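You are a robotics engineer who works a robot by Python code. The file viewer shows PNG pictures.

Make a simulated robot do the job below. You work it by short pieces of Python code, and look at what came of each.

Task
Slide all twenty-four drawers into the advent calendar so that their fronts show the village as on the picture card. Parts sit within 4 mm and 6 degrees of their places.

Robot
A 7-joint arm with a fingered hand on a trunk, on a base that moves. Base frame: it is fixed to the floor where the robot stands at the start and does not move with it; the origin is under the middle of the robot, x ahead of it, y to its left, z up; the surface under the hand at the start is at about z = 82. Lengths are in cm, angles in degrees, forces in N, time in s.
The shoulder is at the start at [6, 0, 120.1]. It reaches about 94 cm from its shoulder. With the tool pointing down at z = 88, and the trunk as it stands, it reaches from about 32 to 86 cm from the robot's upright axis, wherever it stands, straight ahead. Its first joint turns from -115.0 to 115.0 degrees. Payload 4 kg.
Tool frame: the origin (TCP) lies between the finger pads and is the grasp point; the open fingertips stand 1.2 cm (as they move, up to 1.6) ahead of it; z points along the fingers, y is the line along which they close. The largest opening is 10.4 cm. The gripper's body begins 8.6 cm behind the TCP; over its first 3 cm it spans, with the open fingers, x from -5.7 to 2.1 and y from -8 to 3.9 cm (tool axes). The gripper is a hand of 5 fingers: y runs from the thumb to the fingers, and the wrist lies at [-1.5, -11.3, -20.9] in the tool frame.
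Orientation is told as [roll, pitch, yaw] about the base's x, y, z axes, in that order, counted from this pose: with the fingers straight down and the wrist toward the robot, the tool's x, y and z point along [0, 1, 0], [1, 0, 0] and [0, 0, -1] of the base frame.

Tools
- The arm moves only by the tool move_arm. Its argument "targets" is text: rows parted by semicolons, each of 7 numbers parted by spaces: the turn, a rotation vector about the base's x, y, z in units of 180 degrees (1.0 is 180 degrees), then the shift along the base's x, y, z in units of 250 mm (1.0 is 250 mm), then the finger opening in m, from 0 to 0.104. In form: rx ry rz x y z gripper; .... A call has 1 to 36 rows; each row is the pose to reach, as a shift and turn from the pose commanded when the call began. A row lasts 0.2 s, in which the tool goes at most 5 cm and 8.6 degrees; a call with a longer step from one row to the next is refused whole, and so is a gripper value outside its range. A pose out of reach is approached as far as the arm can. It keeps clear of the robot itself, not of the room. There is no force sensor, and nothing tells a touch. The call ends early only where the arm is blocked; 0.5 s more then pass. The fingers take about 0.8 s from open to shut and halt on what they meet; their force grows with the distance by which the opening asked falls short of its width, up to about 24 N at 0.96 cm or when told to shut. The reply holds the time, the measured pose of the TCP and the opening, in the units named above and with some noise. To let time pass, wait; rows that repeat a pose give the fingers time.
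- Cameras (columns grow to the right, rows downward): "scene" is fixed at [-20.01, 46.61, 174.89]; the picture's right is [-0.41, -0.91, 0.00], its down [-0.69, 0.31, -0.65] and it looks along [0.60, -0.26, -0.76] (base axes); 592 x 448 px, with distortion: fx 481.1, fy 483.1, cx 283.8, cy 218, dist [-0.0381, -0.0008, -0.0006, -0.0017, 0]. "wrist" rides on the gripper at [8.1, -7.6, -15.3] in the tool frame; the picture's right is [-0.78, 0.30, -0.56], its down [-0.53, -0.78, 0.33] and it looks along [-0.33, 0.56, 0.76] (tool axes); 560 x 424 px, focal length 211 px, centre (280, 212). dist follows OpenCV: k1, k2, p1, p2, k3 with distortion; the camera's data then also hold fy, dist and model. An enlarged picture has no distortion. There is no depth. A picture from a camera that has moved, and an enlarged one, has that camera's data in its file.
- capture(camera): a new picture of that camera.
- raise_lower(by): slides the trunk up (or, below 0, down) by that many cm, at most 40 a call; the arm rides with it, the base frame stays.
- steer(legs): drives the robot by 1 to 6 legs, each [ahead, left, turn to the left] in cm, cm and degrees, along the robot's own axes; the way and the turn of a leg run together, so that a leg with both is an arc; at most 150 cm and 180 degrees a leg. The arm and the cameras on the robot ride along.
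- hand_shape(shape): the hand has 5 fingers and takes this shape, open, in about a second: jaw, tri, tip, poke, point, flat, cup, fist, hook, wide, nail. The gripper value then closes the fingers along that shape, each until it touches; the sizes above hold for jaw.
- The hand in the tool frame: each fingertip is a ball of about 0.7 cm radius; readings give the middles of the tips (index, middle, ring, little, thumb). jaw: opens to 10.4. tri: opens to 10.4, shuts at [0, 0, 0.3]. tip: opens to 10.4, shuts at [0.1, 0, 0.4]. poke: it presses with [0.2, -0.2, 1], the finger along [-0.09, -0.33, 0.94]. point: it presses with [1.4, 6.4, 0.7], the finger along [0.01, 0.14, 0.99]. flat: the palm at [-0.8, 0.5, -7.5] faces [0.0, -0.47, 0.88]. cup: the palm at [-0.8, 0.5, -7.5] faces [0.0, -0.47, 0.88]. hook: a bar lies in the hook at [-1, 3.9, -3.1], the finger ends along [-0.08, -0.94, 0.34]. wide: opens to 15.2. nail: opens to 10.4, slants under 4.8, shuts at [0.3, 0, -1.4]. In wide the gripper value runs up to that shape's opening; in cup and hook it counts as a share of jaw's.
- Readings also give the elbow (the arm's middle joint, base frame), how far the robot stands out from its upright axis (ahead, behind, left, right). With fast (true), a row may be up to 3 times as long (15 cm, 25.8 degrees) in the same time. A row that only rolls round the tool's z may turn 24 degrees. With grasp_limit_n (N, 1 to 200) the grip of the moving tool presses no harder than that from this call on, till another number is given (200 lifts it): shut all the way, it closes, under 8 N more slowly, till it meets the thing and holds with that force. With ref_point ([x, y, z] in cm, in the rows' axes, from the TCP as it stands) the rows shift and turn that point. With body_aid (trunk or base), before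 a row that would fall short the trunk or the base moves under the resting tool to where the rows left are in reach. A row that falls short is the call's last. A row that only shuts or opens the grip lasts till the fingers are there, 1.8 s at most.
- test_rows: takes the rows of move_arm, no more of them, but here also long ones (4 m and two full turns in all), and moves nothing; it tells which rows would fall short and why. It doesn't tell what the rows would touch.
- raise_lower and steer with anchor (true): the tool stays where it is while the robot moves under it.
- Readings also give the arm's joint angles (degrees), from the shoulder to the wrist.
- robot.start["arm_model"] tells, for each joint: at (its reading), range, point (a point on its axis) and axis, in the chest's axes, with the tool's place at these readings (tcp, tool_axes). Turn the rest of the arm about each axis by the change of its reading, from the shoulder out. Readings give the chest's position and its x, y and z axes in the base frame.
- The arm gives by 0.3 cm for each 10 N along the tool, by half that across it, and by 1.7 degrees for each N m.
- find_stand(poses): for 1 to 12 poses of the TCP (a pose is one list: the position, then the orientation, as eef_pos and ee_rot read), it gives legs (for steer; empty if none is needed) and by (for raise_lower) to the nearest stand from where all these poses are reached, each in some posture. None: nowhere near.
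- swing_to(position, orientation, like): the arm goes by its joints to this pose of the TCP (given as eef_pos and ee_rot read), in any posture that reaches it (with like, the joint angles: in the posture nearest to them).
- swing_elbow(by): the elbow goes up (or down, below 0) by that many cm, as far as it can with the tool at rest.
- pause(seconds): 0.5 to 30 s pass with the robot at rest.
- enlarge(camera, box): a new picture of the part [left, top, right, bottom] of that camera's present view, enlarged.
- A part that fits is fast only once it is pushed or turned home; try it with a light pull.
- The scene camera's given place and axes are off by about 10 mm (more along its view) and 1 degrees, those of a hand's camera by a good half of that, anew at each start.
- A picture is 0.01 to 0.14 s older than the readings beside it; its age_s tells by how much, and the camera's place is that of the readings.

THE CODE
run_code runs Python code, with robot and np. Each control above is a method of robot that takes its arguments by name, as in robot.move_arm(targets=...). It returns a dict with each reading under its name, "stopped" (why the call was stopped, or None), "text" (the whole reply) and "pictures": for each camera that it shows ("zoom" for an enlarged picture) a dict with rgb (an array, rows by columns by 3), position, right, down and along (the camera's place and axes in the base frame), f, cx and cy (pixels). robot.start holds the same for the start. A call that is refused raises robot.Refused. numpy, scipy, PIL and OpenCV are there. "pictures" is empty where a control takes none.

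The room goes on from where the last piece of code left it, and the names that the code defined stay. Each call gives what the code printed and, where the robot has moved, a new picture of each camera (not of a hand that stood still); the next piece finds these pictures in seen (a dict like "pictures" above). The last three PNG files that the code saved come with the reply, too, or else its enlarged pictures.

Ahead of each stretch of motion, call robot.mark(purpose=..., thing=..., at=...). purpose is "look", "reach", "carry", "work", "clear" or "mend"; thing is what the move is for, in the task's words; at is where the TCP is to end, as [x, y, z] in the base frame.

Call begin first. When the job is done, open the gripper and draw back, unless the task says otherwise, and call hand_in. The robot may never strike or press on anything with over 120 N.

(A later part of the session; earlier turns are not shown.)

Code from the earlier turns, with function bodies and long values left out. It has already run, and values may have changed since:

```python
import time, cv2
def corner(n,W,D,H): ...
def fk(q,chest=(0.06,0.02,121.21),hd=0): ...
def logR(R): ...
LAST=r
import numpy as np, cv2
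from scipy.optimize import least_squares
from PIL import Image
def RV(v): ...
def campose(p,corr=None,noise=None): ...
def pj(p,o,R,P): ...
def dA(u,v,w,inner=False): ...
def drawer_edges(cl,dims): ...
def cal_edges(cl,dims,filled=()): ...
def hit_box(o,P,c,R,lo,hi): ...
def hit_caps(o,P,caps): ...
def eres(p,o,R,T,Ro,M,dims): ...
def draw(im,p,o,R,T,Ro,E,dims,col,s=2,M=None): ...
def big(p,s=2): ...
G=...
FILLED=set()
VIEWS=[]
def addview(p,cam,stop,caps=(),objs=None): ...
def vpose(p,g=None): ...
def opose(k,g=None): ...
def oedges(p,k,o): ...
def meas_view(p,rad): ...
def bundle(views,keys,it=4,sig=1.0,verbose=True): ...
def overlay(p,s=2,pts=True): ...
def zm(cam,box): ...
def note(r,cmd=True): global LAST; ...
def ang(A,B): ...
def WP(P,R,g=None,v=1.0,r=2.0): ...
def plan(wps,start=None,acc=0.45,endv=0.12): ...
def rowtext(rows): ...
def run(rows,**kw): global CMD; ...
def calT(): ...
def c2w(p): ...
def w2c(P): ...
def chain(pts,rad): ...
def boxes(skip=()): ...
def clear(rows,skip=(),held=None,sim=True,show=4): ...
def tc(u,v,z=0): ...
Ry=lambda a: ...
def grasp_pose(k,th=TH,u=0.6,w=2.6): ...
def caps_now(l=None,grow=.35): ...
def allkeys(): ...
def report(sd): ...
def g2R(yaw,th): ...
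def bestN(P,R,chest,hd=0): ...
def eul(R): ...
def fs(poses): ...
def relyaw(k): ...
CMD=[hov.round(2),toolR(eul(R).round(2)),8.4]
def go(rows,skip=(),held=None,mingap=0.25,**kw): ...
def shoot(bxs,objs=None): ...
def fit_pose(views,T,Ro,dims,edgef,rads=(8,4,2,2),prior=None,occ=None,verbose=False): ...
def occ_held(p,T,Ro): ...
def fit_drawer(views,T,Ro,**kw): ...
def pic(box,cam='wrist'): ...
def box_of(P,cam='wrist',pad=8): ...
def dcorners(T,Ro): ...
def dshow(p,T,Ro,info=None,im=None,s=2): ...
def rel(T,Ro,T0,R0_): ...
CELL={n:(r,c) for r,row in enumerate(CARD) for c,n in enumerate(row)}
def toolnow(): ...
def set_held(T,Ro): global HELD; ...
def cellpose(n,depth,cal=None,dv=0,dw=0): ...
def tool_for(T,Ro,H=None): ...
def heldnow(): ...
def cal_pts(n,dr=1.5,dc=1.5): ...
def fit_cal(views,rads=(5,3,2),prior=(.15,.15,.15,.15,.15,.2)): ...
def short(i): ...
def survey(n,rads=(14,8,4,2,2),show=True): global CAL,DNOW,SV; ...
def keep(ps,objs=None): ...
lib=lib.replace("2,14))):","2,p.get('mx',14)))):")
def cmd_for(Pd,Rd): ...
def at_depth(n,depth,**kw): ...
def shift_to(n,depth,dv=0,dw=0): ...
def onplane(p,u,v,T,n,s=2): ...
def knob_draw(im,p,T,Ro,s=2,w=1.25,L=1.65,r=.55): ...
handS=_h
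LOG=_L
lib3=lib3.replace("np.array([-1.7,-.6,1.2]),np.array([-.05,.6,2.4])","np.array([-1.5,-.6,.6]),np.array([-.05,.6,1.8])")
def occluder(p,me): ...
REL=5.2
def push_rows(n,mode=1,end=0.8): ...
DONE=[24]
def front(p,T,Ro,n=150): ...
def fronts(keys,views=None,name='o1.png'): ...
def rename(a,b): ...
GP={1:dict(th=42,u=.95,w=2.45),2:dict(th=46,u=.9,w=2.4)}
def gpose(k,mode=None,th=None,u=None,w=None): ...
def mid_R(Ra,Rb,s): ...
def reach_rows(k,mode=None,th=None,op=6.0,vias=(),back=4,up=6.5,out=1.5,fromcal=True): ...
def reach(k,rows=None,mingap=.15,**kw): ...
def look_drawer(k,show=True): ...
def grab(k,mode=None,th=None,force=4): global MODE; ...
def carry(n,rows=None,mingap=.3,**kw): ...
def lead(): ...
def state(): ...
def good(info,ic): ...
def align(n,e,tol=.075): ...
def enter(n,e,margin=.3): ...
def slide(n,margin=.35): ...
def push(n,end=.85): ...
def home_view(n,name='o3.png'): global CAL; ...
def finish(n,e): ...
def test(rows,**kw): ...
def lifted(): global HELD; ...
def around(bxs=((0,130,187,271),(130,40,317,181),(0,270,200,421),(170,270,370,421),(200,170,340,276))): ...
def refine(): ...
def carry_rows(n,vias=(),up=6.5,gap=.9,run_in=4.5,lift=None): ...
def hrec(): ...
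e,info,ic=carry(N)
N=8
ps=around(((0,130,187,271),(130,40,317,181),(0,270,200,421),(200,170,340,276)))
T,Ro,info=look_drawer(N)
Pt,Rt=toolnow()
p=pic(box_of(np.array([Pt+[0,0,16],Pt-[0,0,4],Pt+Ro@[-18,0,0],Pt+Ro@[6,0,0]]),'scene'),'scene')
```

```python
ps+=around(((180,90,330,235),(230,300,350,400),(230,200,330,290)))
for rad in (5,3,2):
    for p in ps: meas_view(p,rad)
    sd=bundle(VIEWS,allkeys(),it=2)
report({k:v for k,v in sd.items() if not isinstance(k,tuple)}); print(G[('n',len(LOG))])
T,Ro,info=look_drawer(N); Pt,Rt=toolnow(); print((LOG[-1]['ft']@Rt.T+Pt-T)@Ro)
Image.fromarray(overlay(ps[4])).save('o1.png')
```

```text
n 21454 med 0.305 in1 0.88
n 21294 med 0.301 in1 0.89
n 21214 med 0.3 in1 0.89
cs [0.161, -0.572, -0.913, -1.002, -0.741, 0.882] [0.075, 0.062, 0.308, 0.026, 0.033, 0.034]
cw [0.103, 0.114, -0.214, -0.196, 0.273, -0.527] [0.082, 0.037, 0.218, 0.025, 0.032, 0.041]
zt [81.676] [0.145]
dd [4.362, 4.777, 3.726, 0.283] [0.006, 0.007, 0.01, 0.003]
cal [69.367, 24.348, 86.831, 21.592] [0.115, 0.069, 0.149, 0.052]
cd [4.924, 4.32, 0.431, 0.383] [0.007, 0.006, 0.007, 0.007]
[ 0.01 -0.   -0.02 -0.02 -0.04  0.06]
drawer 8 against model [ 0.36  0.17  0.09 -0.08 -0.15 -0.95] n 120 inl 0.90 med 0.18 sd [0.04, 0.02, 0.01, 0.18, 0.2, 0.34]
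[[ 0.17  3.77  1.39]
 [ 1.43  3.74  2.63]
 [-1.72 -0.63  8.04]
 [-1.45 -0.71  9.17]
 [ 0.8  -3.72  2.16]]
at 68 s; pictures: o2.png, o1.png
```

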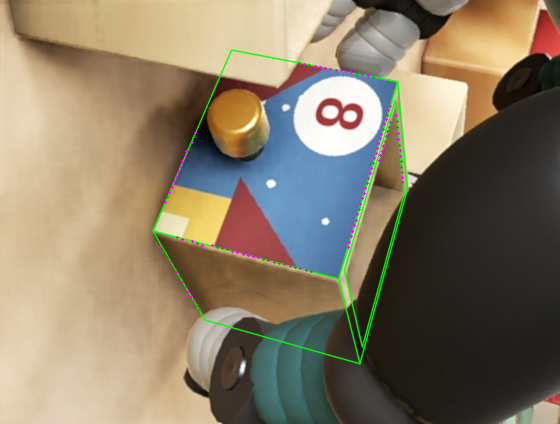

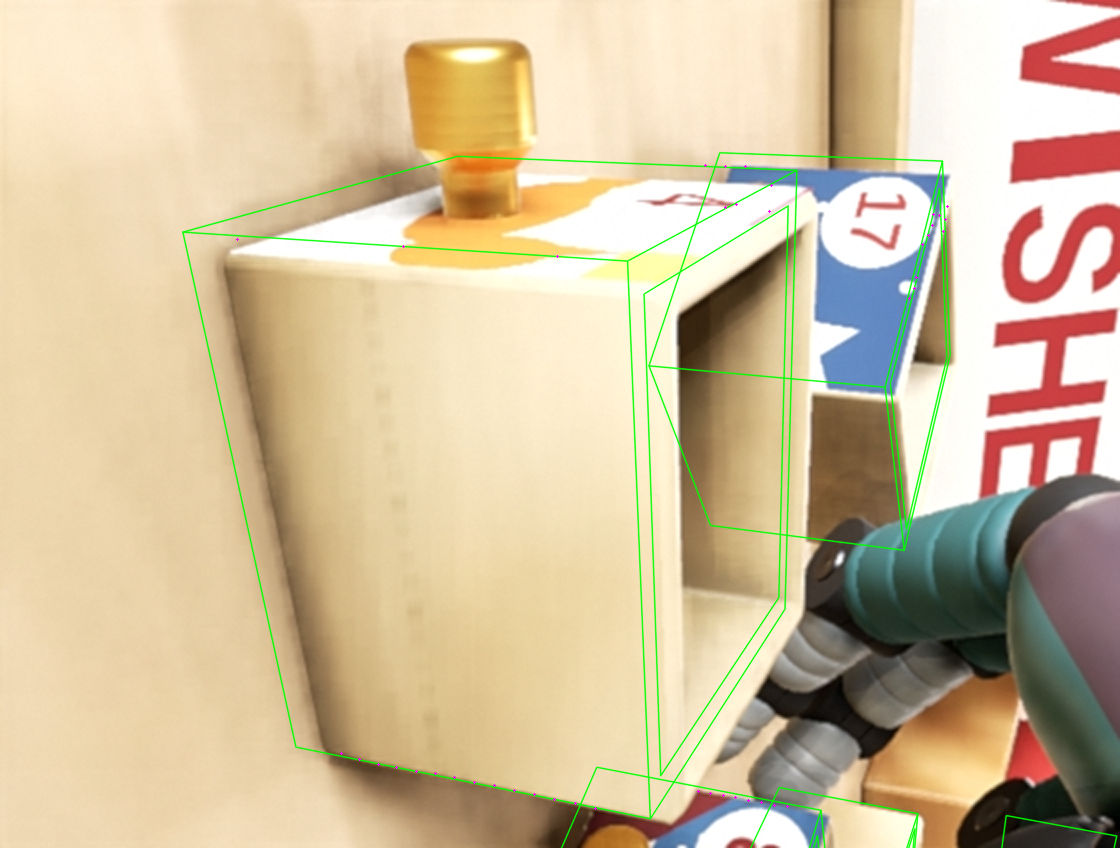

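```python
p4=ps[4]; man=[(4,'fr',(228,252)),(4,'FR',(648,283)),(4,'FL',(812,187)),(4,'br',(325,752)),(17,'FL',(950,175)),(17,'FR',(893,395))]
p8=pic(box_of(dcorners(*opose(8)[:2]),pad=12)); o8,R8=vpose(p8); c8=dcorners(T,Ro); uv8=pj(p8,o8,R8,c8)[0]
key=('n',len(LOG))
def rr(x):
    G[key]=x; out=[]
    for k,c,uv in man:
        Tk,Rk,d=opose(k); out+=list(pj(p4,*vpose(p4),(Tk+Rk@corner(c,*d[:3]))[None])[0][0]-(np.array(uv)+.5)/2+.5)
    return np.r_[out,(pj(p8,*vpose(p8),dcorners(*opose(8)[:2]))[0]-uv8).ravel(),x[3:]/.1]
s=least_squares(rr,np.zeros(6),loss='soft_l1'); print(s.x,s.fun.round(1)); G[key]=s.x.copy()
for p in ps: meas_view(p,4)
for it in range(3):
    sd=bundle(VIEWS,allkeys(),it=2)
    for p in ps: meas_view(p,3)
report({k:v for k,v in sd.items() if not isinstance(k,tuple)}); print({k[1]:G[k].round(2).tolist() for k in G if k[0]=='n'})
T,Ro,info=look_drawer(N); Pt,Rt=toolnow(); print((LOG[-1]['ft']@Rt.T+Pt-T)@Ro)
Image.fromarray(overlay(ps[4])).save('o1.png')
```

```text
[-0.18  0.02 -0.31  0.33 -0.03  0.01] [-2.8  0.2  3.9 -0.5  0.3  1.6 -0.8 -0.2 -0.3  1.1  0.4  2.1 -0.6  1.2 -0.   1.8 -0.5 -0.6  0.2 -0.2  0.2 -0.9  0.3 -0.7  0.1 -1.8  0.4 -1.6  3.3 -0.3  0.1]
n 21818 med 0.31 in1 0.88
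n 21790 med 0.307 in1 0.88
n 21791 med 0.306 in1 0.89
cs [0.058, -0.666, -1.085, -1.006, -0.716, 0.912] [0.071, 0.062, 0.307, 0.026, 0.032, 0.032]
cw [0.079, 0.039, -0.487, -0.195, 0.308, -0.511] [0.08, 0.037, 0.217, 0.025, 0.03, 0.037]
zt [81.94] [0.144]
dd [4.355, 4.771, 3.732, 0.281] [0.006, 0.007, 0.009, 0.002]
cal [69.266, 24.421, 87.098, 21.549] [0.114, 0.068, 0.148, 0.049]
cd [4.919, 4.316, 0.431, 0.383] [0.007, 0.006, 0.007, 0.007]
{1: [-0.03, -0.01, -0.02, -0.01, -0.05, 0.0], 0: [0.05, 0.02, -0.03, 0.03, 0.02, -0.0], 2: [-0.02, 0.02, 0.03, -0.02, 0.03, 0.02], 3: [0.0, -0.01, 0.05, 0.05, 0.01, 0.01], 4: [0.0, -0.04, -0.02, -0.02, 0.05, 0.04], 6: [0.02, 0.05, 0.11, -0.02, -0.03, -0.04], 18: [-0.01, 0.03, 0.01, 0.0, -0.0, -0.05], 26: [-0.06, -0.05, -0.05, -0.06, -0.03, 0.04], 32: [0.04, -0.01, -0.1, 0.03, 0.01, -0.03]}
drawer 8 against model [ 0.11  0.05 -0.06 -0.09 -0.19 -0.51] n 123 inl 0.89 med 0.17 sd [0.04, 0.02, 0.01, 0.18, 0.2, 0.34]
[[ 0.52  3.88  1.27]
 [ 1.78  3.85  2.52]
 [-1.38 -0.5   7.92]
 [-1.1  -0.59  9.05]
 [ 1.12 -3.6   2.04]]
at 68 s; pictures: o2.png, o1.png
```

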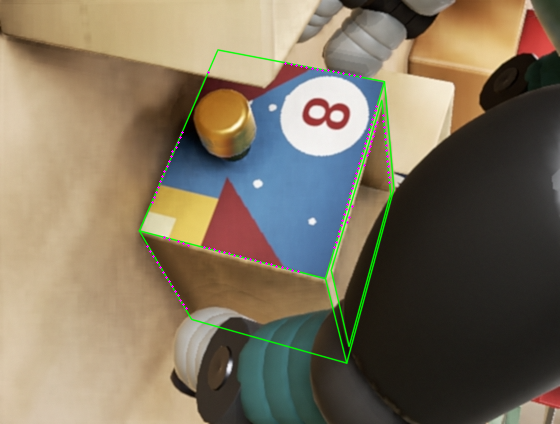

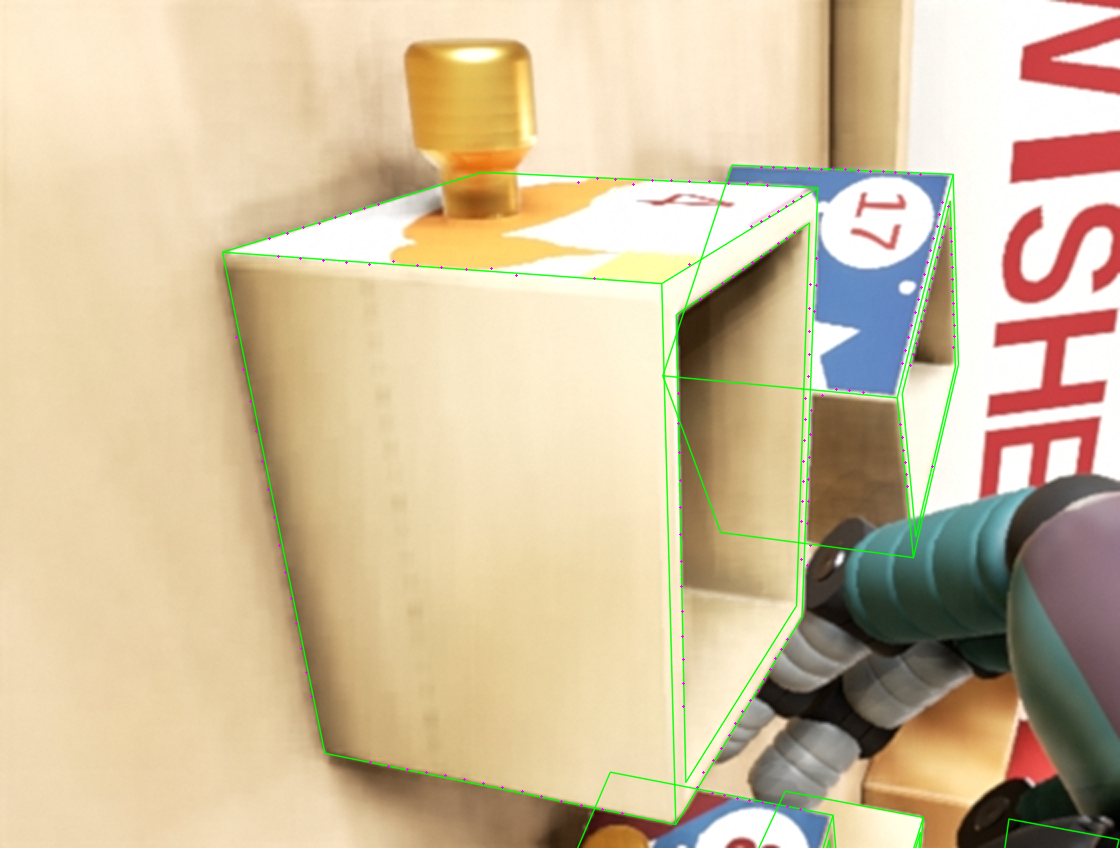

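```python
for p in VIEWS: meas_view(p,2)
sd=bundle(VIEWS,allkeys(),it=3); report({k:v for k,v in sd.items() if not isinstance(k,tuple)})
GP={1:dict(th=42,u=.9,w=2.25),2:dict(th=46,u=.85,w=2.25)}
grab(N,force=8); hrec()
rows=carry_rows(N); test(rows,held=HELD)
Pt,Rt=tool_for(*cellpose(N,1.9)); clear([(Pt,Rt,0)],sim=False); clear([(Pt,Rt,5.2)],sim=False)
```

```text
n 21814 med 0.309 in1 0.89
cs [0.069, -0.668, -1.083, -1.005, -0.721, 0.909] [0.071, 0.062, 0.307, 0.026, 0.032, 0.032]
cw [0.084, 0.032, -0.497, -0.199, 0.307, -0.516] [0.08, 0.037, 0.217, 0.025, 0.03, 0.037]
zt [81.95] [0.144]
dd [4.356, 4.771, 3.732, 0.281] [0.006, 0.007, 0.009, 0.002]
cal [69.259, 24.422, 87.11, 21.553] [0.114, 0.068, 0.148, 0.049]
cd [4.919, 4.315, 0.43, 0.383] [0.007, 0.006, 0.007, 0.007]
drawer 8 against model [ 0.1   0.05 -0.06 -0.08 -0.19 -0.47] n 122 inl 0.89 med 0.18 sd [0.04, 0.02, 0.01, 0.18, 0.2, 0.34]
grasp offset [-0.04 -0.18  0.11]
closed 4.09 [ 0.28  0.12 -0.01 -0.49 -2.94 -2.85] n 106 inl 0.71 med 0.61 sd [0.06, 0.03, 0.02, 0.33, 0.46, 0.5] tips [[0.16, 2.73, 1.33], [1.48, 2.88, 2.5], [1.15, -2.66, 1.95]]
in hand [ 0.71  0.04  2.1  -0.54 -3.1  -3.45]
15 rows; gaps [('cal', 0.9, 14, [-1, -2, 4]), ('table', 1.6, 0, [2, 2, 1]), ('knob13', 2.3, 14, [-1, -2, 4]), ('knob11', 2.3, 14, [-2, 2, 4])] margin 40 err 0.0 [3, 58, 19, 83, -114, -37, 1]
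    every row is in reach
1 rows; gaps [('cal', 0.5, 0, [-1, 1, 0]), ('gable', 0.9, 0, [-4, 2, -4]), ('gable2', 0.9, 0, [-4, 2, -4]), ('knob03', 2.1, 0, [0, -3, -2])] margin 999 err 0 None
1 rows; gaps [('knob13', 0.5, 0, [0, -3, 0]), ('knob11', 0.6, 0, [-1, 3, 0]), ('cal', 0.7, 0, [-1, 3, 0]), ('gable', 0.9, 0, [-4, 2, -4])] margin 999 err 0 None
at 69 s; pictures: scene, wrist, o2.png
```

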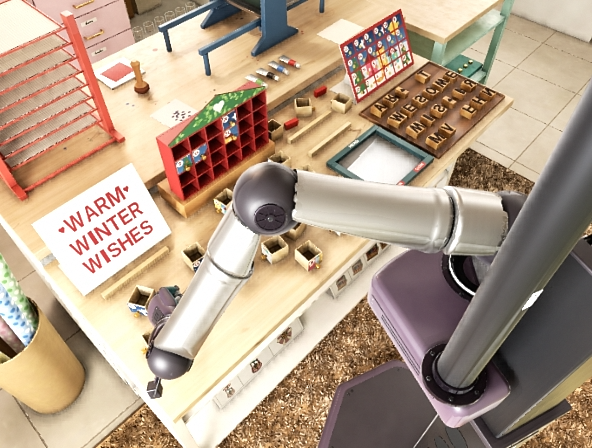

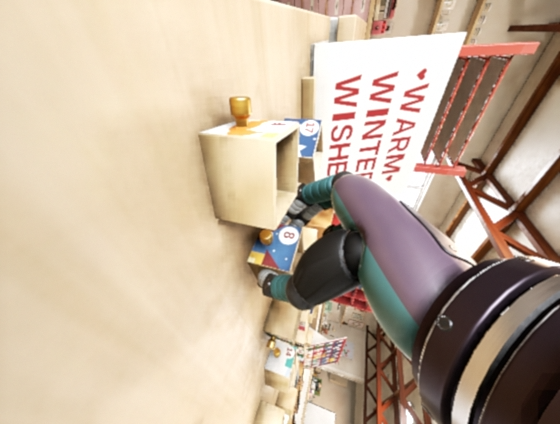

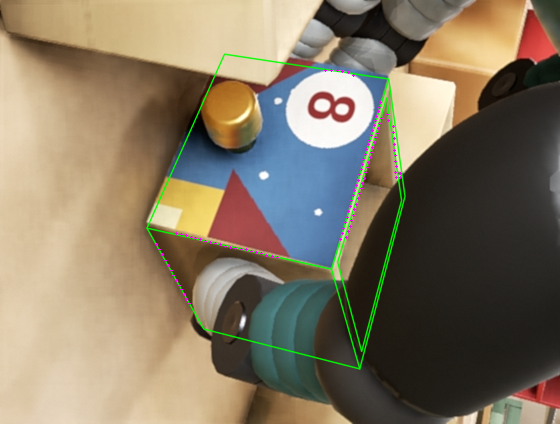

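```python
T,Ro=heldnow(); p=pic(box_of(dcorners(T,Ro),pad=4))
T1,Ro1,info=fit_drawer([p],T,Ro,rads=(10,8,6,4,3,2)); print(rel(T1,Ro1,*opose(8)[:2]),short(info))
im=dshow(p,T1,Ro1,info); knob_draw(im,p,T1,Ro1,w=1.2,L=1.38,r=.53); Image.fromarray(im).save('o1.png'); Image.fromarray(big(p)).save('o2.png')
```

```text
[ 0.35  0.08 -0.   -1.58 -6.07 -5.97] n 113 inl 0.81 med 0.51 sd [0.05, 0.03, 0.02, 0.27, 0.52, 0.45]
at 69 s; pictures: o1.png, o2.png
```

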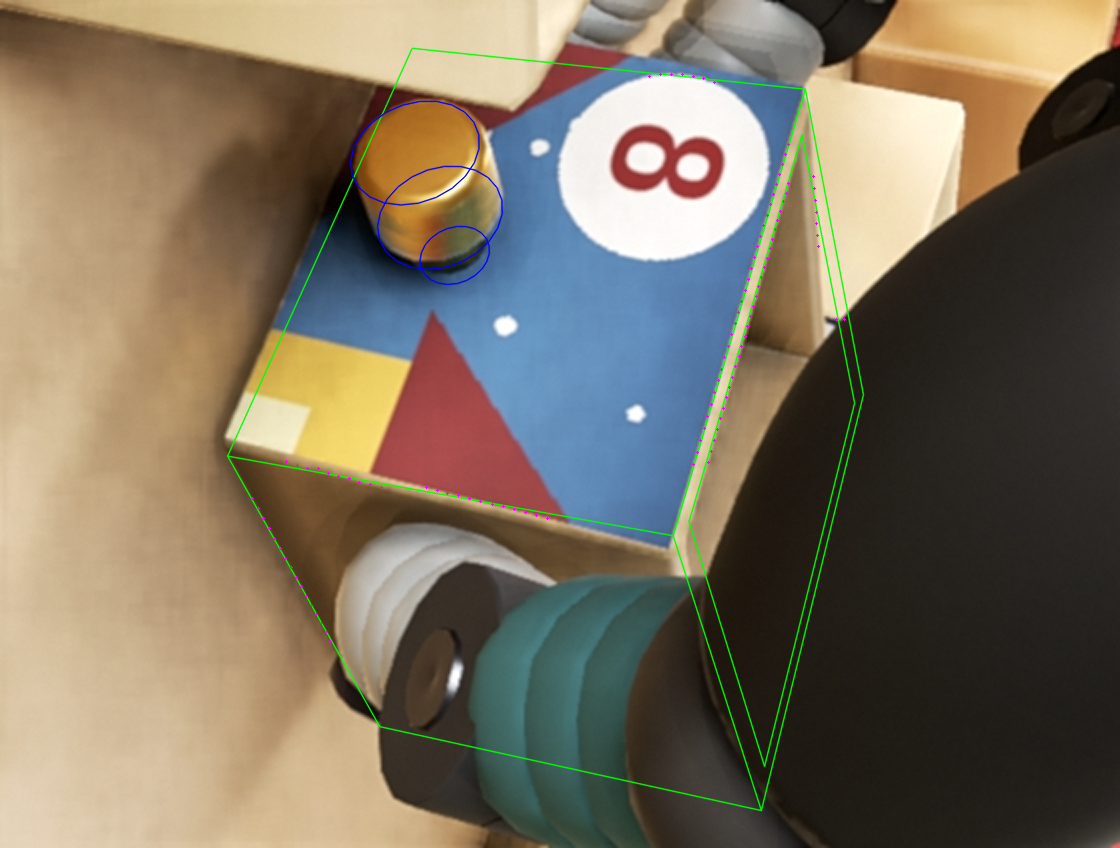

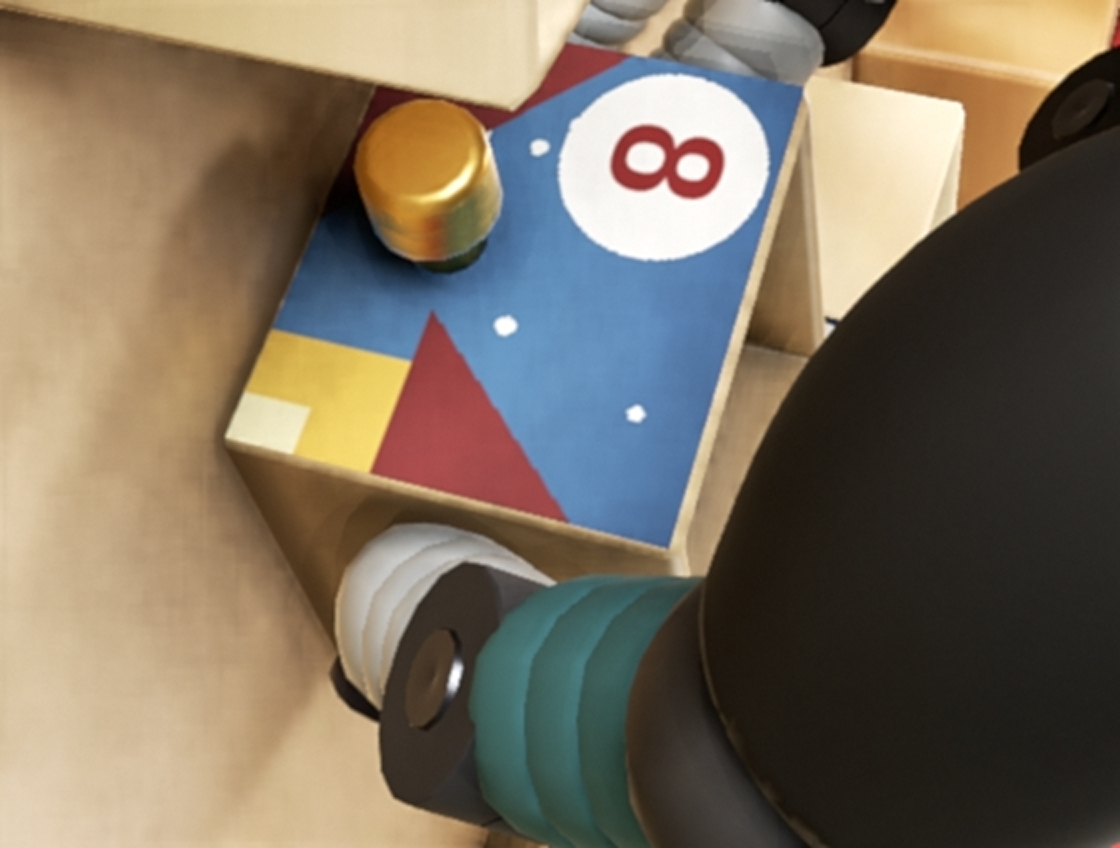

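```python
lib7=r'''
def drawer_edges2(cl,dims):
    E=drawer_edges(cl,dims); W,D,H,t=dims
    if cl[2]>H+.3:
        for u,v in [(0,1),(0,-1),(1,-1),(1,1)]:
            c=dA(u,v,1,True)@dims; ok=[]
            for w in np.linspace(.97,.15,20):
                P=np.array([c[0],c[1],w*H]); X=P+(cl-P)*(H-P[2])/(cl[2]-P[2])
                if t+.02<X[0]<D-t-.02 and abs(X[1])<W/2-t-.02: ok.append(w)
            if len(ok)>2 and cl[2]<H+9: E.append((dA(u,v,max(ok),True),dA(u,v,min(ok),True),None,'any'))
    return E
def occ_held(p,T,Ro):
    def f(o,P):
        h=hit_caps(o,P,p['caps'])|hit_box(o,P,T,Ro,np.array([-1.5,-.6,.6]),np.array([-.05,.6,1.8]))|hit_box(o,P,*calT(),np.array([-.1,-15.1,0]),np.array([5.4,15.1,17.6]))
        for k in p['table']:
            Tk,Rk,d=opose(k)
            if np.linalg.norm(Tk-T)>2.5: h|=hit_box(o,P,Tk,Rk,np.array([-.1,-d[0]/2-.1,0]),np.array([d[1]+.1,d[0]/2+.1,d[2]+.1]))
        return h
    return f
def score(info):
    s=0
    for (p,o,R,M),r in zip(info['Ms'],info['rs']): s+=(np.sqrt(M['w'])*np.exp(-(r/.9)**2)).sum()
    return s
def fit_drawer(views,T,Ro,rads=(8,4,2,2),prior=None,starts=14,spread=(.12,1.3)):
    rg=np.random.default_rng(1); best=None; d=G['dd']; c=np.array([1,0,2.]); prior=np.array([.6,.6,.6,4,4,4] if prior is None else prior,float)
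    for k in range(starts):
        x=np.zeros(6) if k<2 else rg.normal(size=6)*np.minimum(np.repeat(spread,3),prior)
        R1=Ro@RV(x[3:]); T1=T+Ro@(c+x[:3])-R1@c
        try: T1,R1,i=fit_pose(views,T1,R1,d,lambda p,cl:drawer_edges2(cl,d),rads=rads if k==0 else (5,3,2,2),prior=prior,occ=occ_held,about=(T,Ro))
        except Exception as ex: continue
        s=score(i)-.5*np.sum((rel(T1,R1,T,Ro)/prior)**2)
        if best is None or s>best[0]: best=(s,T1,R1,i)
    return best[1:]
def arm_caps():
    l=LOG[-1]; p_,r_,ps,_=fk(l['q'],l['chest'],LAST['robot x, y, heading'][2]); S=handS(l['g'])
    return np.r_[np.c_[S[:,:3]@l['R'].T+l['P'],S[:,3]+.2],np.array(chain([ps[5],ps[3],ps[1]],[6.2,7,7.5]))]
def move_cam(p,X):
    p['position']=X[1]@np.array(p['position'])+X[0]
    for k in ('right','down','along'): p[k]=X[1]@np.array(p[k])
def localise(n,boxes_=()):
    """take the noise out of the hand camera's pose with the calendar's grid"""
    qs=[pic(box_of(cal_pts(n,1.5,1.5),pad=2)),pic(box_of(cal_pts(n,4,6),pad=2))]
    for q in qs: q['boxes']=list(boxes_); q['objs']=['cal']
    Tc,Rc,ic=fit_cal(qs); T,R=calT(); Rx=R@Rc.T; X=(T-Rx@Tc,Rx); shift=rel(Tc,Rc,T,R)
    for q in qs: move_cam(q,X)
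    return qs,X,ic,shift
def survey(n,rads=(14,8,4,2,2),show=True,prior=None,scene=True):
    global CAL,DNOW,SV
    l=LOG[-1]; d=G['dd']; p=pic(box_of(dcorners(l['P']+l['R']@HELD[0],l['R']@HELD[1]),pad=8)); T0,Ro0=heldnow()
    qs,X,ic,sh=localise(n,[(T0,Ro0,np.array([-1.6,-d[0]/2-.3,-.3]),np.array([d[1]+.3,d[0]/2+.3,d[2]+.3]))])
    move_cam(p,X); LOG[-1]['cam']=campose(p); T0,Ro0=heldnow(); CAL=calT(); views=[p]; ps=None
    if scene:
        ps=pic(box_of(dcorners(T0,Ro0),'scene',pad=8),'scene'); ps['caps']=arm_caps(); ps['mx']=16; ps['boxes']=qs[0]['boxes']
        if (~hit_caps(vpose(ps)[0],dcorners(T0,Ro0),ps['caps'])).sum()>=3: views.append(ps)
    T,Ro,info=fit_drawer(views,T0,Ro0,rads=rads,prior=prior)
    DNOW=(T,Ro); set_held(T,Ro); SV=(p,qs,info,ic,ps)
    Tt,Rt=cellpose(n,0); bk=np.array([d[1],0,d[2]/2]); e=np.r_[(T+Ro@bk-Tt-Rt@bk)@Rt,np.degrees(logR(Rt.T@Ro))]
    print('cell',e,'| slip',rel(T,Ro,T0,Ro0),'n',[len(m[3]['w']) for m in info['Ms']],info['inl'],'| cal',sh[:3],np.abs(sh[3:]).max().round(2),ic['inl'])
    if show:
        a=dshow(p,T,Ro,info,s=1)
        if len(views)>1: b=dshow(ps,T,Ro,info,s=1)[:424]
        else: q=qs[0]; b=big(q,1); o,R=vpose(q); draw(b,q,o,R,*CAL,cal_edges((o-CAL[0])@CAL[1],G['cd']),G['cd'],(0,255,0),1)
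        Image.fromarray(np.hstack([a,b])).save('o1.png')
    return e,info,ic
def dshow(p,T,Ro,info=None,im=None,s=2):
    im=big(p,s) if im is None else im; o,R=vpose(p); M=None
    if info: M=([m for q,_,_,m in info['Ms'] if q is p] or [None])[0]
    draw(im,p,o,R,T,Ro,drawer_edges2((o-T)@Ro,G['dd']),G['dd'],(0,255,0),s,M); return im
'''
f=lib3[:lib3.index('def occ_held')].replace("verbose=False):","about=None):").replace("T0,Ro0=T.copy(),Ro.copy();","T0,Ro0=about or (T.copy(),Ro.copy());").replace("Ms=Ms)","Ms=Ms,rs=rs0)").replace("        T=T+Ro@x[:3]; Ro=Ro@RV(x[3:])","        rs0=rs(x)[0]; T=T+Ro@x[:3]; Ro=Ro@RV(x[3:])").replace("range(8)","range(5)")
lib7=f+lib7; open('lib7.py','w').write(lib7); exec(lib7)
t0=time.time(); T1,Ro1,info=fit_drawer([p],*opose(8)[:2]); print(rel(T1,Ro1,*opose(8)[:2]),short(info),time.time()-t0)
set_held(T1,Ro1); hrec(); Pt,Rt=toolnow(); print((LOG[-1]['ft']@Rt.T+Pt-T1)@Ro1)
im=dshow(p,T1,Ro1,info); knob_draw(im,p,T1,Ro1,w=1.2,L=1.38,r=.53); Image.fromarray(im).save('o1.png')
```

```text
[ 0.11  0.14 -0.06 -0.37 -0.04 -0.64] n 118 inl 0.78 med 0.39 sd [0.05, 0.02, 0.01, 0.23, 0.22, 0.23] 1.890044927597046
in hand [ 0.87  0.04  2.13 -0.32 -0.02 -0.77]
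[[ 0.49  2.75  1.33]
 [ 1.75  2.85  2.57]
 [-1.51 -0.73  7.99]
 [-1.18 -0.83  9.16]
 [ 1.19 -2.67  2.01]]
at 69 s; pictures: o1.png
```

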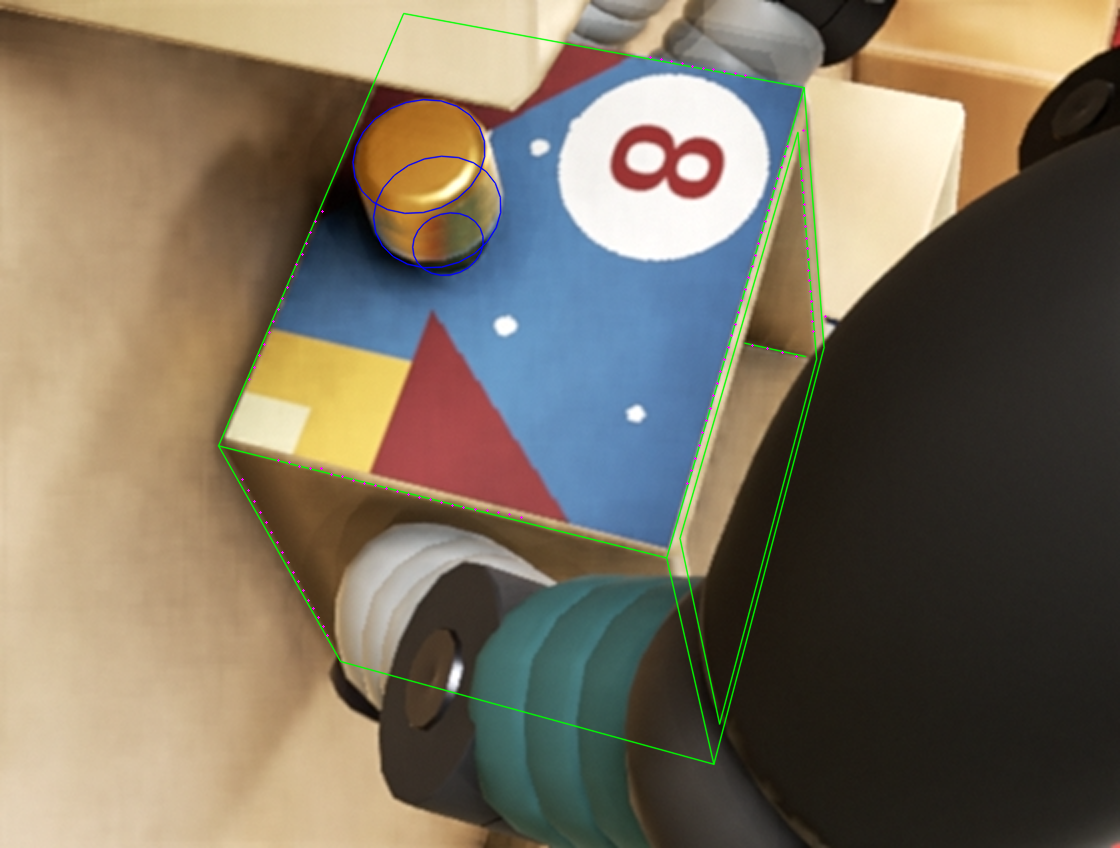

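```python
e,info,ic=carry(N); state(); hrec()
Image.fromarray(dshow(SV[0],*DNOW,info)).save('o2.png')
Pt,Rt=toolnow(); p=pic(box_of(np.array([Pt+[0,0,12],Pt-[0,0,4],Pt+calT()[1]@[-12,0,0],Pt+calT()[1]@[6,0,0]]),'scene',pad=3),'scene'); im=big(p); o,Rr=vpose(p); S=handS(LOG[-1]['g']); uv,zz=pj(p,o,Rr,S[:,:3]@Rt.T+Pt)
for a,z,s in list(zip(uv,zz,S))[:70:2]: cv2.circle(im,tuple((a*2+.5).round().astype(int).tolist()),int(2*p['f']*s[3]/z),(255,255,0),1,cv2.LINE_AA)
Image.fromarray(im).save('o3.png')
```

```text
15 rows; gaps [('cal', 0.9, 14, [-1, 0, 4]), ('table', 1.6, 0, [2, 2, 1]), ('knob11', 2.3, 14, [-1, 2, 4]), ('knob13', 2.3, 14, [-1, -2, 4])] margin 39 err 0.0 [5, 58, 22, 86, -108, -33, -7]
cell [-0.87 -0.01 -0.02  1.1  -1.33 -1.47] | slip [-0.06  0.02 -0.01  1.23 -1.78 -1.58] n [124] 0.85 | cal [-0.02  0.04  0.23] 0.07 0.83
t 73.1 err [ 0.1   0.01 -0.2 ] [-0.12  0.38  0.08] g 4.0 q [8, 59, 27, 88, -110, -30, -8]
in hand [ 1.    0.09  2.11  0.9  -1.82 -2.34]
at 73 s; pictures: scene, wrist, o1.png, o2.png, o3.png
```

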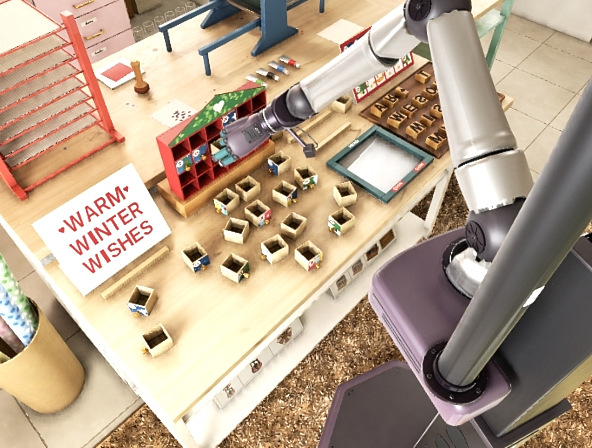

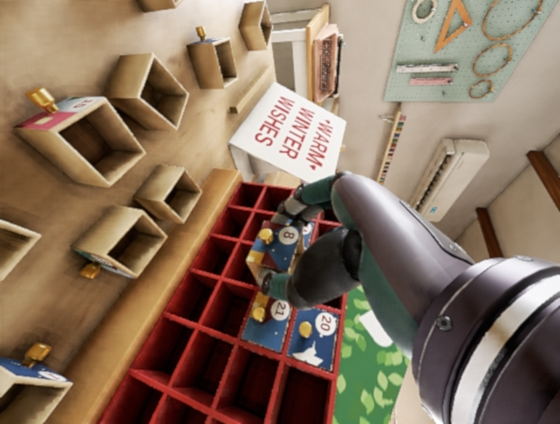

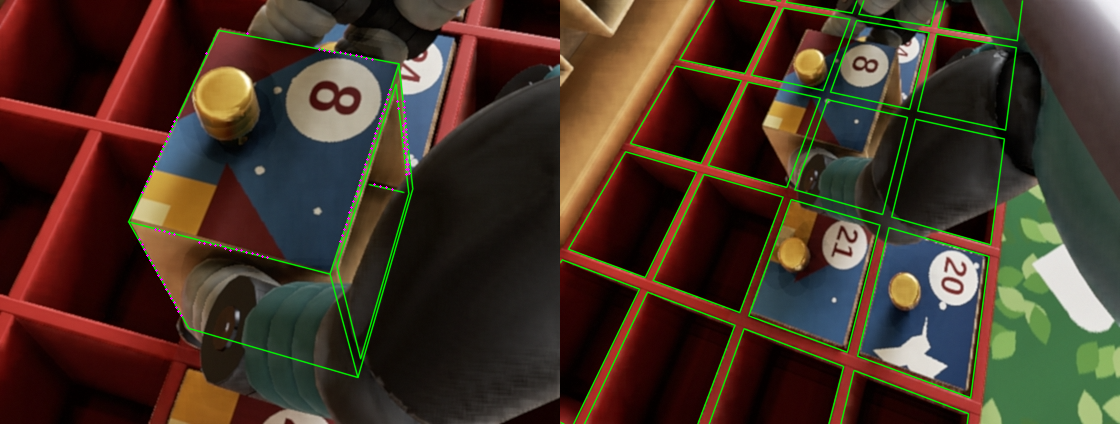

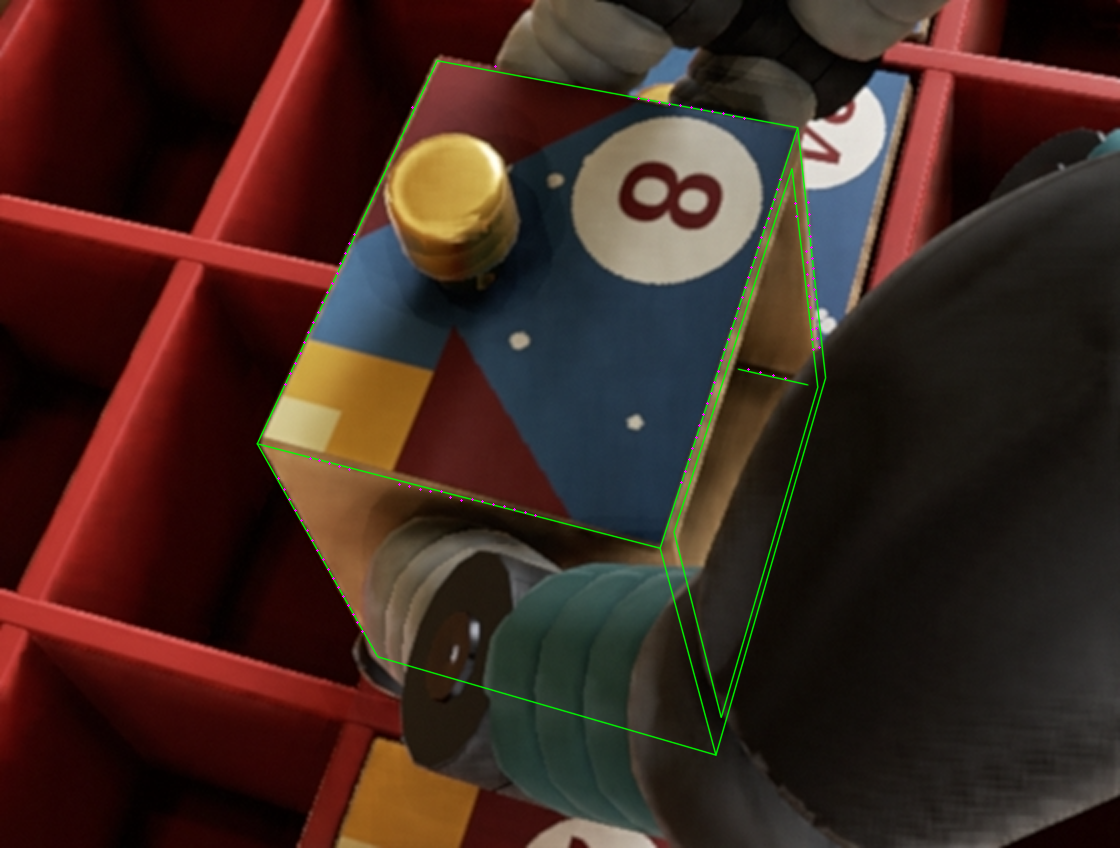

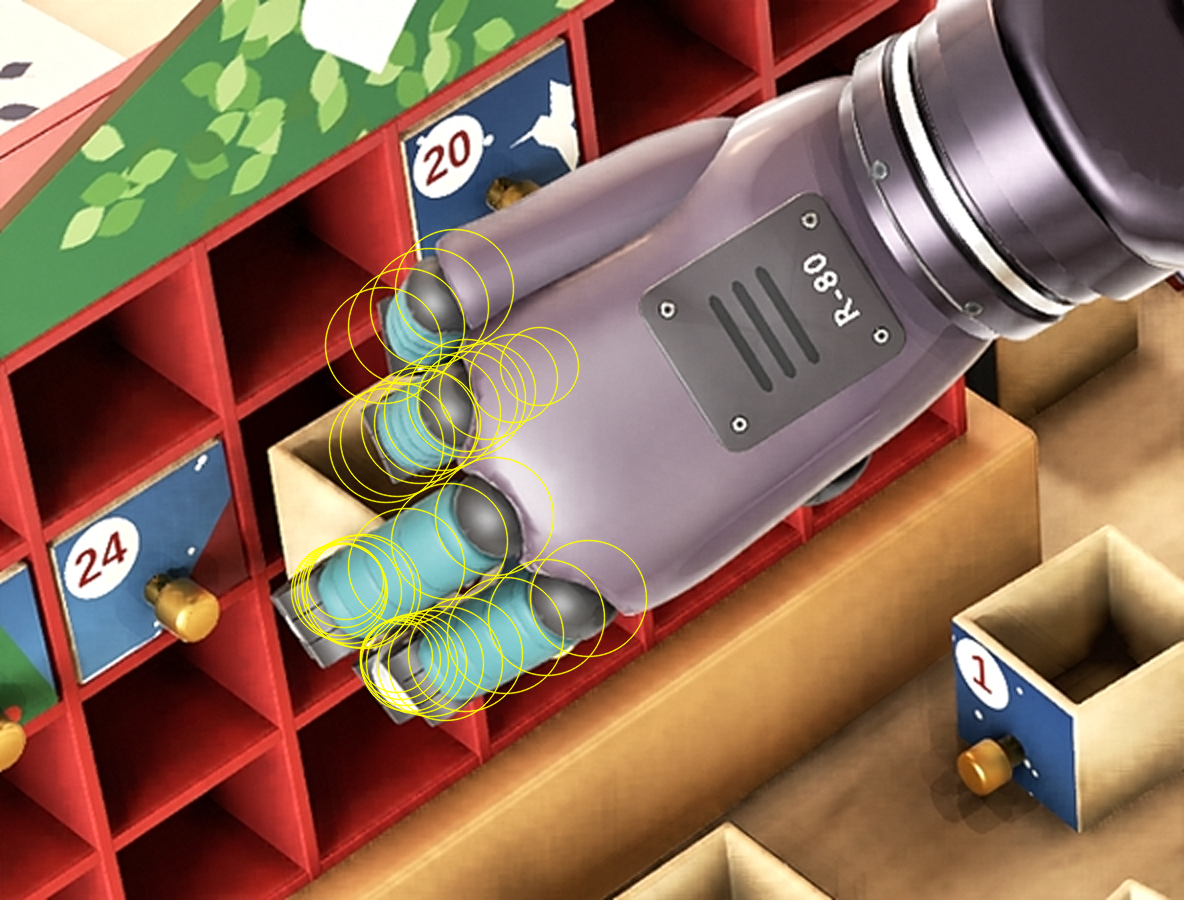

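```python
def handS(g):
    h=g/2+.7; k=1-g/10.2; z=.42; S=[]
    S+=chain([(1.4,2.7,-8),(1.2,3.9+.2*g,-4.0),(1.0,h+.3+1.3*k,z-2.1),(.9,h,z)],[1.1,1.05,.92,.72])
    S+=chain([(-.8,2.9,-8),(-.8,4.3+.24*g,-4.2),(-.9,h+.7+1.4*k,z-2.1),(-.9,h,z)],[1.1,1.05,.92,.72])
    S+=chain([(-2.9,2.6,-8),(-2.8,2.0,-3.8),(-2.6,-.2,-3.9),(-2.5,-.7,-5.9)],[1.1,1.05,.95,.72])
    S+=chain([(-4.7,1.9,-8.6),(-4.2,1.6,-4.8),(-4,-.4,-4.6),(-3.6,-.85,-6.5)],[1.1,1.05,.95,.72])
    S+=chain([(.6,-3.8,-10.5),(.4,-3.4-.16*g,-6.5),(.2,-h-1.6*k*k-.3*k,z-2.6),(0,-h,z-.1)],[1.7,1.5,1.05,.75])
    for x in (.6,-1.7,-4): S+=chain([(x,2,-9),(x*.7-.5,-4.5,-13.5)],[1.7,2.2])
    S+=chain([(-1.5,-7,-15),(-1.5,-11.3,-20.7)],[4.2,5.6])
    S.append(np.array([8.4,-8.2,-16.1,2.6])); S+=chain([(8.4,-8.2,-16.1),(3,-10,-18.5)],[1.5,1.5])
    return np.array(S)
def push_rows(n,mode=1,end=0.7):
    Tc,Rc=CAL; Pt,Rt=toolnow(); T,Ro=DNOW; d=G['dd']
    tip=np.array([.9,REL/2+.62,.4]) if mode==1 else np.array([-.9,REL/2+.62,.4])
    home,_=cellpose(n,d[1],CAL); cur=(Pt+Rt@tip-home)@Rc; f=((T-home)@Rc)[0]
    at=lambda u,v,w: CMD[0]+Rc@(np.array([u,v,w])-cur)
    R=CMD[1]; v0=-.1*np.sign(cur[1])
    return [(CMD[0],R,REL)]+plan([WP(at(f-1.6,cur[1],min(cur[2],2.5)),R,REL,v=.45,r=1.0),WP(at(f-1.6,v0,2.2),R,REL,v=.45,r=.9),WP(at(f+.3,v0,2.25),R,REL,v=.22,r=.5),WP(at(-end,v0,2.35),R,REL,v=.16)],start=(CMD[0],R,REL),endv=.05)
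def home_view(n,name='o3.png'):
    p=pic(box_of(np.r_[cal_pts(n,.8,.8)],pad=4)); qs,X,ic,sh=localise(n); move_cam(p,X); LOG[-1]['cam']=campose(p)
    T,Ro=cellpose(n,G['dd'][1],dw=-.1); im=big(p,1); o,R=vpose(p); d=G['dd']; sg=np.sign(((o-T)@Ro)[1])
    for du,col in ((0,(0,255,0)),(-.4,(0,0,255))):
        uv,_=pj(p,o,R,np.array([[du,-sg*d[0]/2,d[2]],[du,sg*d[0]/2,d[2]],[du,sg*d[0]/2,0]])@Ro.T+T); cv2.polylines(im,[(uv*16).astype(np.int32)],False,col,1,cv2.LINE_AA,4)
    Image.fromarray(im).save(name); Pt,Rt=toolnow(); tips=(LOG[-1]['ft'][[0,1,4]]@Rt.T+Pt-T)@Ro; print('home: cal',sh[:3],ic['inl'],'tips',tips.round(2).tolist()); return tips
def push(n,end=None):
    rows=push_rows(n,MODE,end or (.68 if MODE==1 else .78)); robot.mark(purpose='work',thing='drawer %s'%n,at=rows[-1][0].round(1).tolist()); go(rows,mingap=-.2)
    home_view(n); FILLED.add(CELL[n]); DONE.append(n); state()
e=align(N,e); e=enter(N,e)
```

```text
cell [-0.25 -0.12  0.18 -0.36 -0.44 -1.13] | slip [ 0.04  0.04  0.01 -0.35 -0.31 -1.02] n [128] 0.82 | cal [0.04 0.08 0.13] 0.15 0.85
cell [-0.25  0.05 -0.04 -0.45 -0.29 -0.95] | slip [ 0.    0.   -0.   -0.06  0.14  0.03] n [124] 0.85 | cal [-0.08  0.14  0.18] 0.07 0.85
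cell [ 0.25  0.29 -0.12 -1.54  0.39  4.04] | slip [-0.03 -0.08 -0.08 -1.12  0.6   4.89] n [99] 0.93 | cal [0.13 0.04 0.2 ] 0.08 0.85
Traceback (most recent call last):
  File "code47", line 29, in <module>
    e=align(N,e); e=enter(N,e)
                    ~~~~~^^^^^
AssertionError: did not enter
at 76 s; pictures: scene, wrist, o1.png
```

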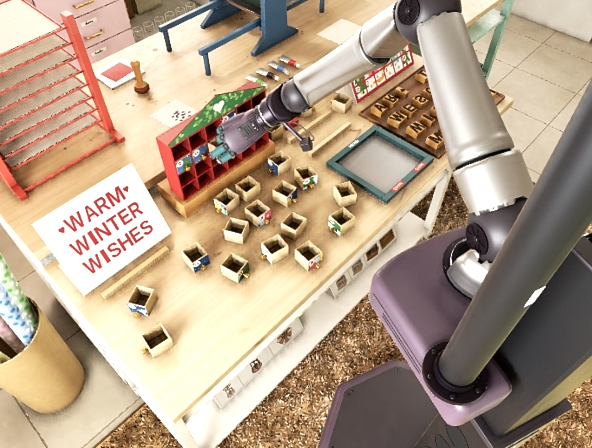

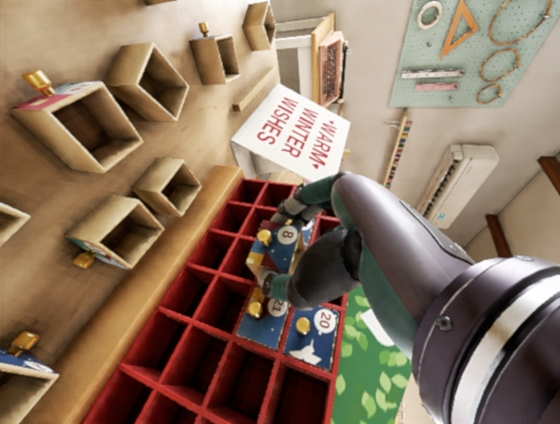

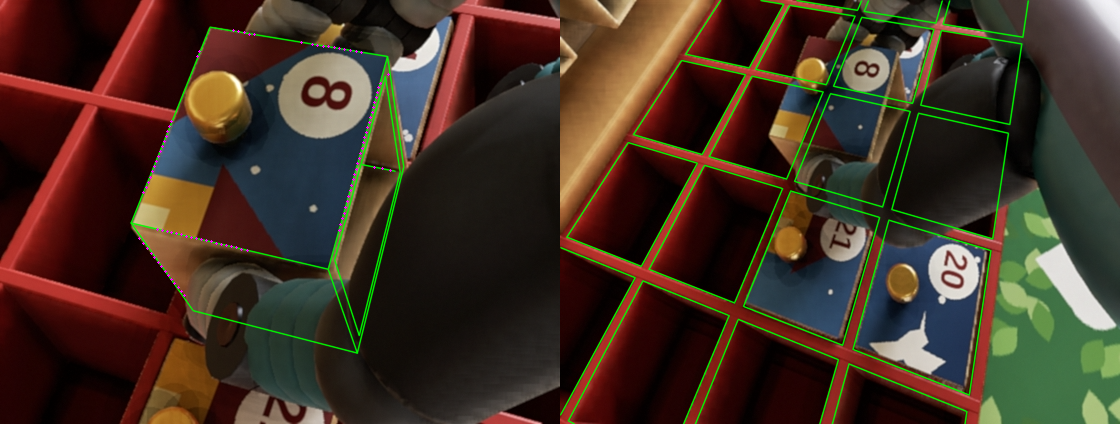

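```python
T,Ro=DNOW; ps=pic(box_of(dcorners(T,Ro),'scene',pad=3),'scene'); im=big(ps,4); dshow(ps,T,Ro,im=im,s=4); o,Rr=vpose(ps); draw(im,ps,o,Rr,*calT(),cal_edges((o-calT()[0])@calT()[1],G['cd']),G['cd'],(0,255,255),4)
c=pj(ps,o,Rr,dcorners(T,Ro))[0].mean(0)*4; x0,y0=int(c[0]-420),int(c[1]-380)
Image.fromarray(np.hstack([im[y0:y0+700,x0:x0+620],big(ps,4)[y0:y0+700,x0:x0+620]])).save('o1.png'); state(); print(LOG[-1]['ft'][[0,1,4]],LOG[-2]['ft'][[0,1,4]])
```

```text
t 75.5 err [-0.19 -0.07 -0.07] [-0.05  0.22  0.3 ] g 4.03 q [4, 59, 23, 83, -115, -33, -1]
[[ 0.92  2.58  0.4 ]
 [-0.87  2.75  0.3 ]
 [ 0.01 -2.81  0.32]] [[ 0.89  2.75  0.3 ]
 [-0.91  2.59  0.27]
 [ 0.15 -2.76  0.3 ]]
at 76 s; pictures: o1.png
```

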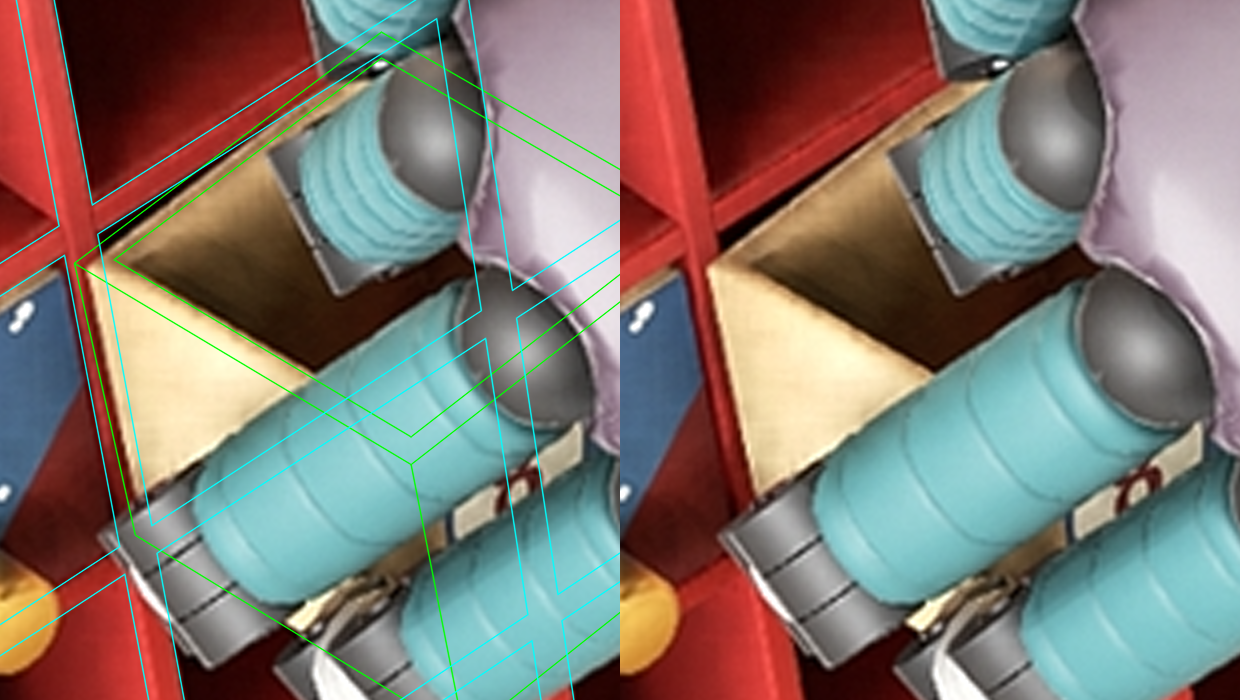

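```python
lib7=lib7.replace("if (~hit_caps(vpose(ps)[0],dcorners(T0,Ro0),ps['caps'])).sum()>=3: views.append(ps)","if (~hit_caps(vpose(ps)[0],dcorners(T0,Ro0),ps['caps'])).sum()>=1: views.append(ps)").replace("S[:,3]+.2]","S[:,3]+.05]").replace("ps['mx']=16","ps['mx']=30; ps['step']=2.5")
lib=lib.replace("L*.72/step","L*.72/p.get('step',step)"); exec(lib); exec(lib7)
T,Ro=DNOW; ps=pic(box_of(dcorners(T,Ro),'scene',pad=8),'scene')
e,info,ic=survey(N,rads=(6,3,2,2))
Rc=calT()[1]; P=CMD[0]+Rc@[-.55,-.1,.03]
robot.mark(purpose='mend',thing='drawer 8',at=P.round(1).tolist())
run([((P+CMD[0])/2,CMD[1],0),(P,CMD[1],0)]); e,info,ic=survey(N); state()
```

```text
cell [ 0.24  0.27 -0.1  -1.47  0.16  3.99] | slip [-0.   -0.    0.    0.06 -0.24 -0.06] n [107, 22] 0.9 | cal [0.12 0.04 0.2 ] 0.08 0.85
cell [-0.16  0.32  0.04 -1.61  0.54  5.19] | slip [-0.15 -0.03  0.09 -0.11  0.47  1.32] n [103, 51] 0.87 | cal [-0.03  0.03  0.14] 0.07 0.85
t 76.6 err [ 0.2   0.01 -0.02] [-0.05  0.22  0.1 ] g 4.03 q [5, 58, 23, 84, -114, -32, -2]
at 77 s; pictures: scene, wrist, o1.png
```

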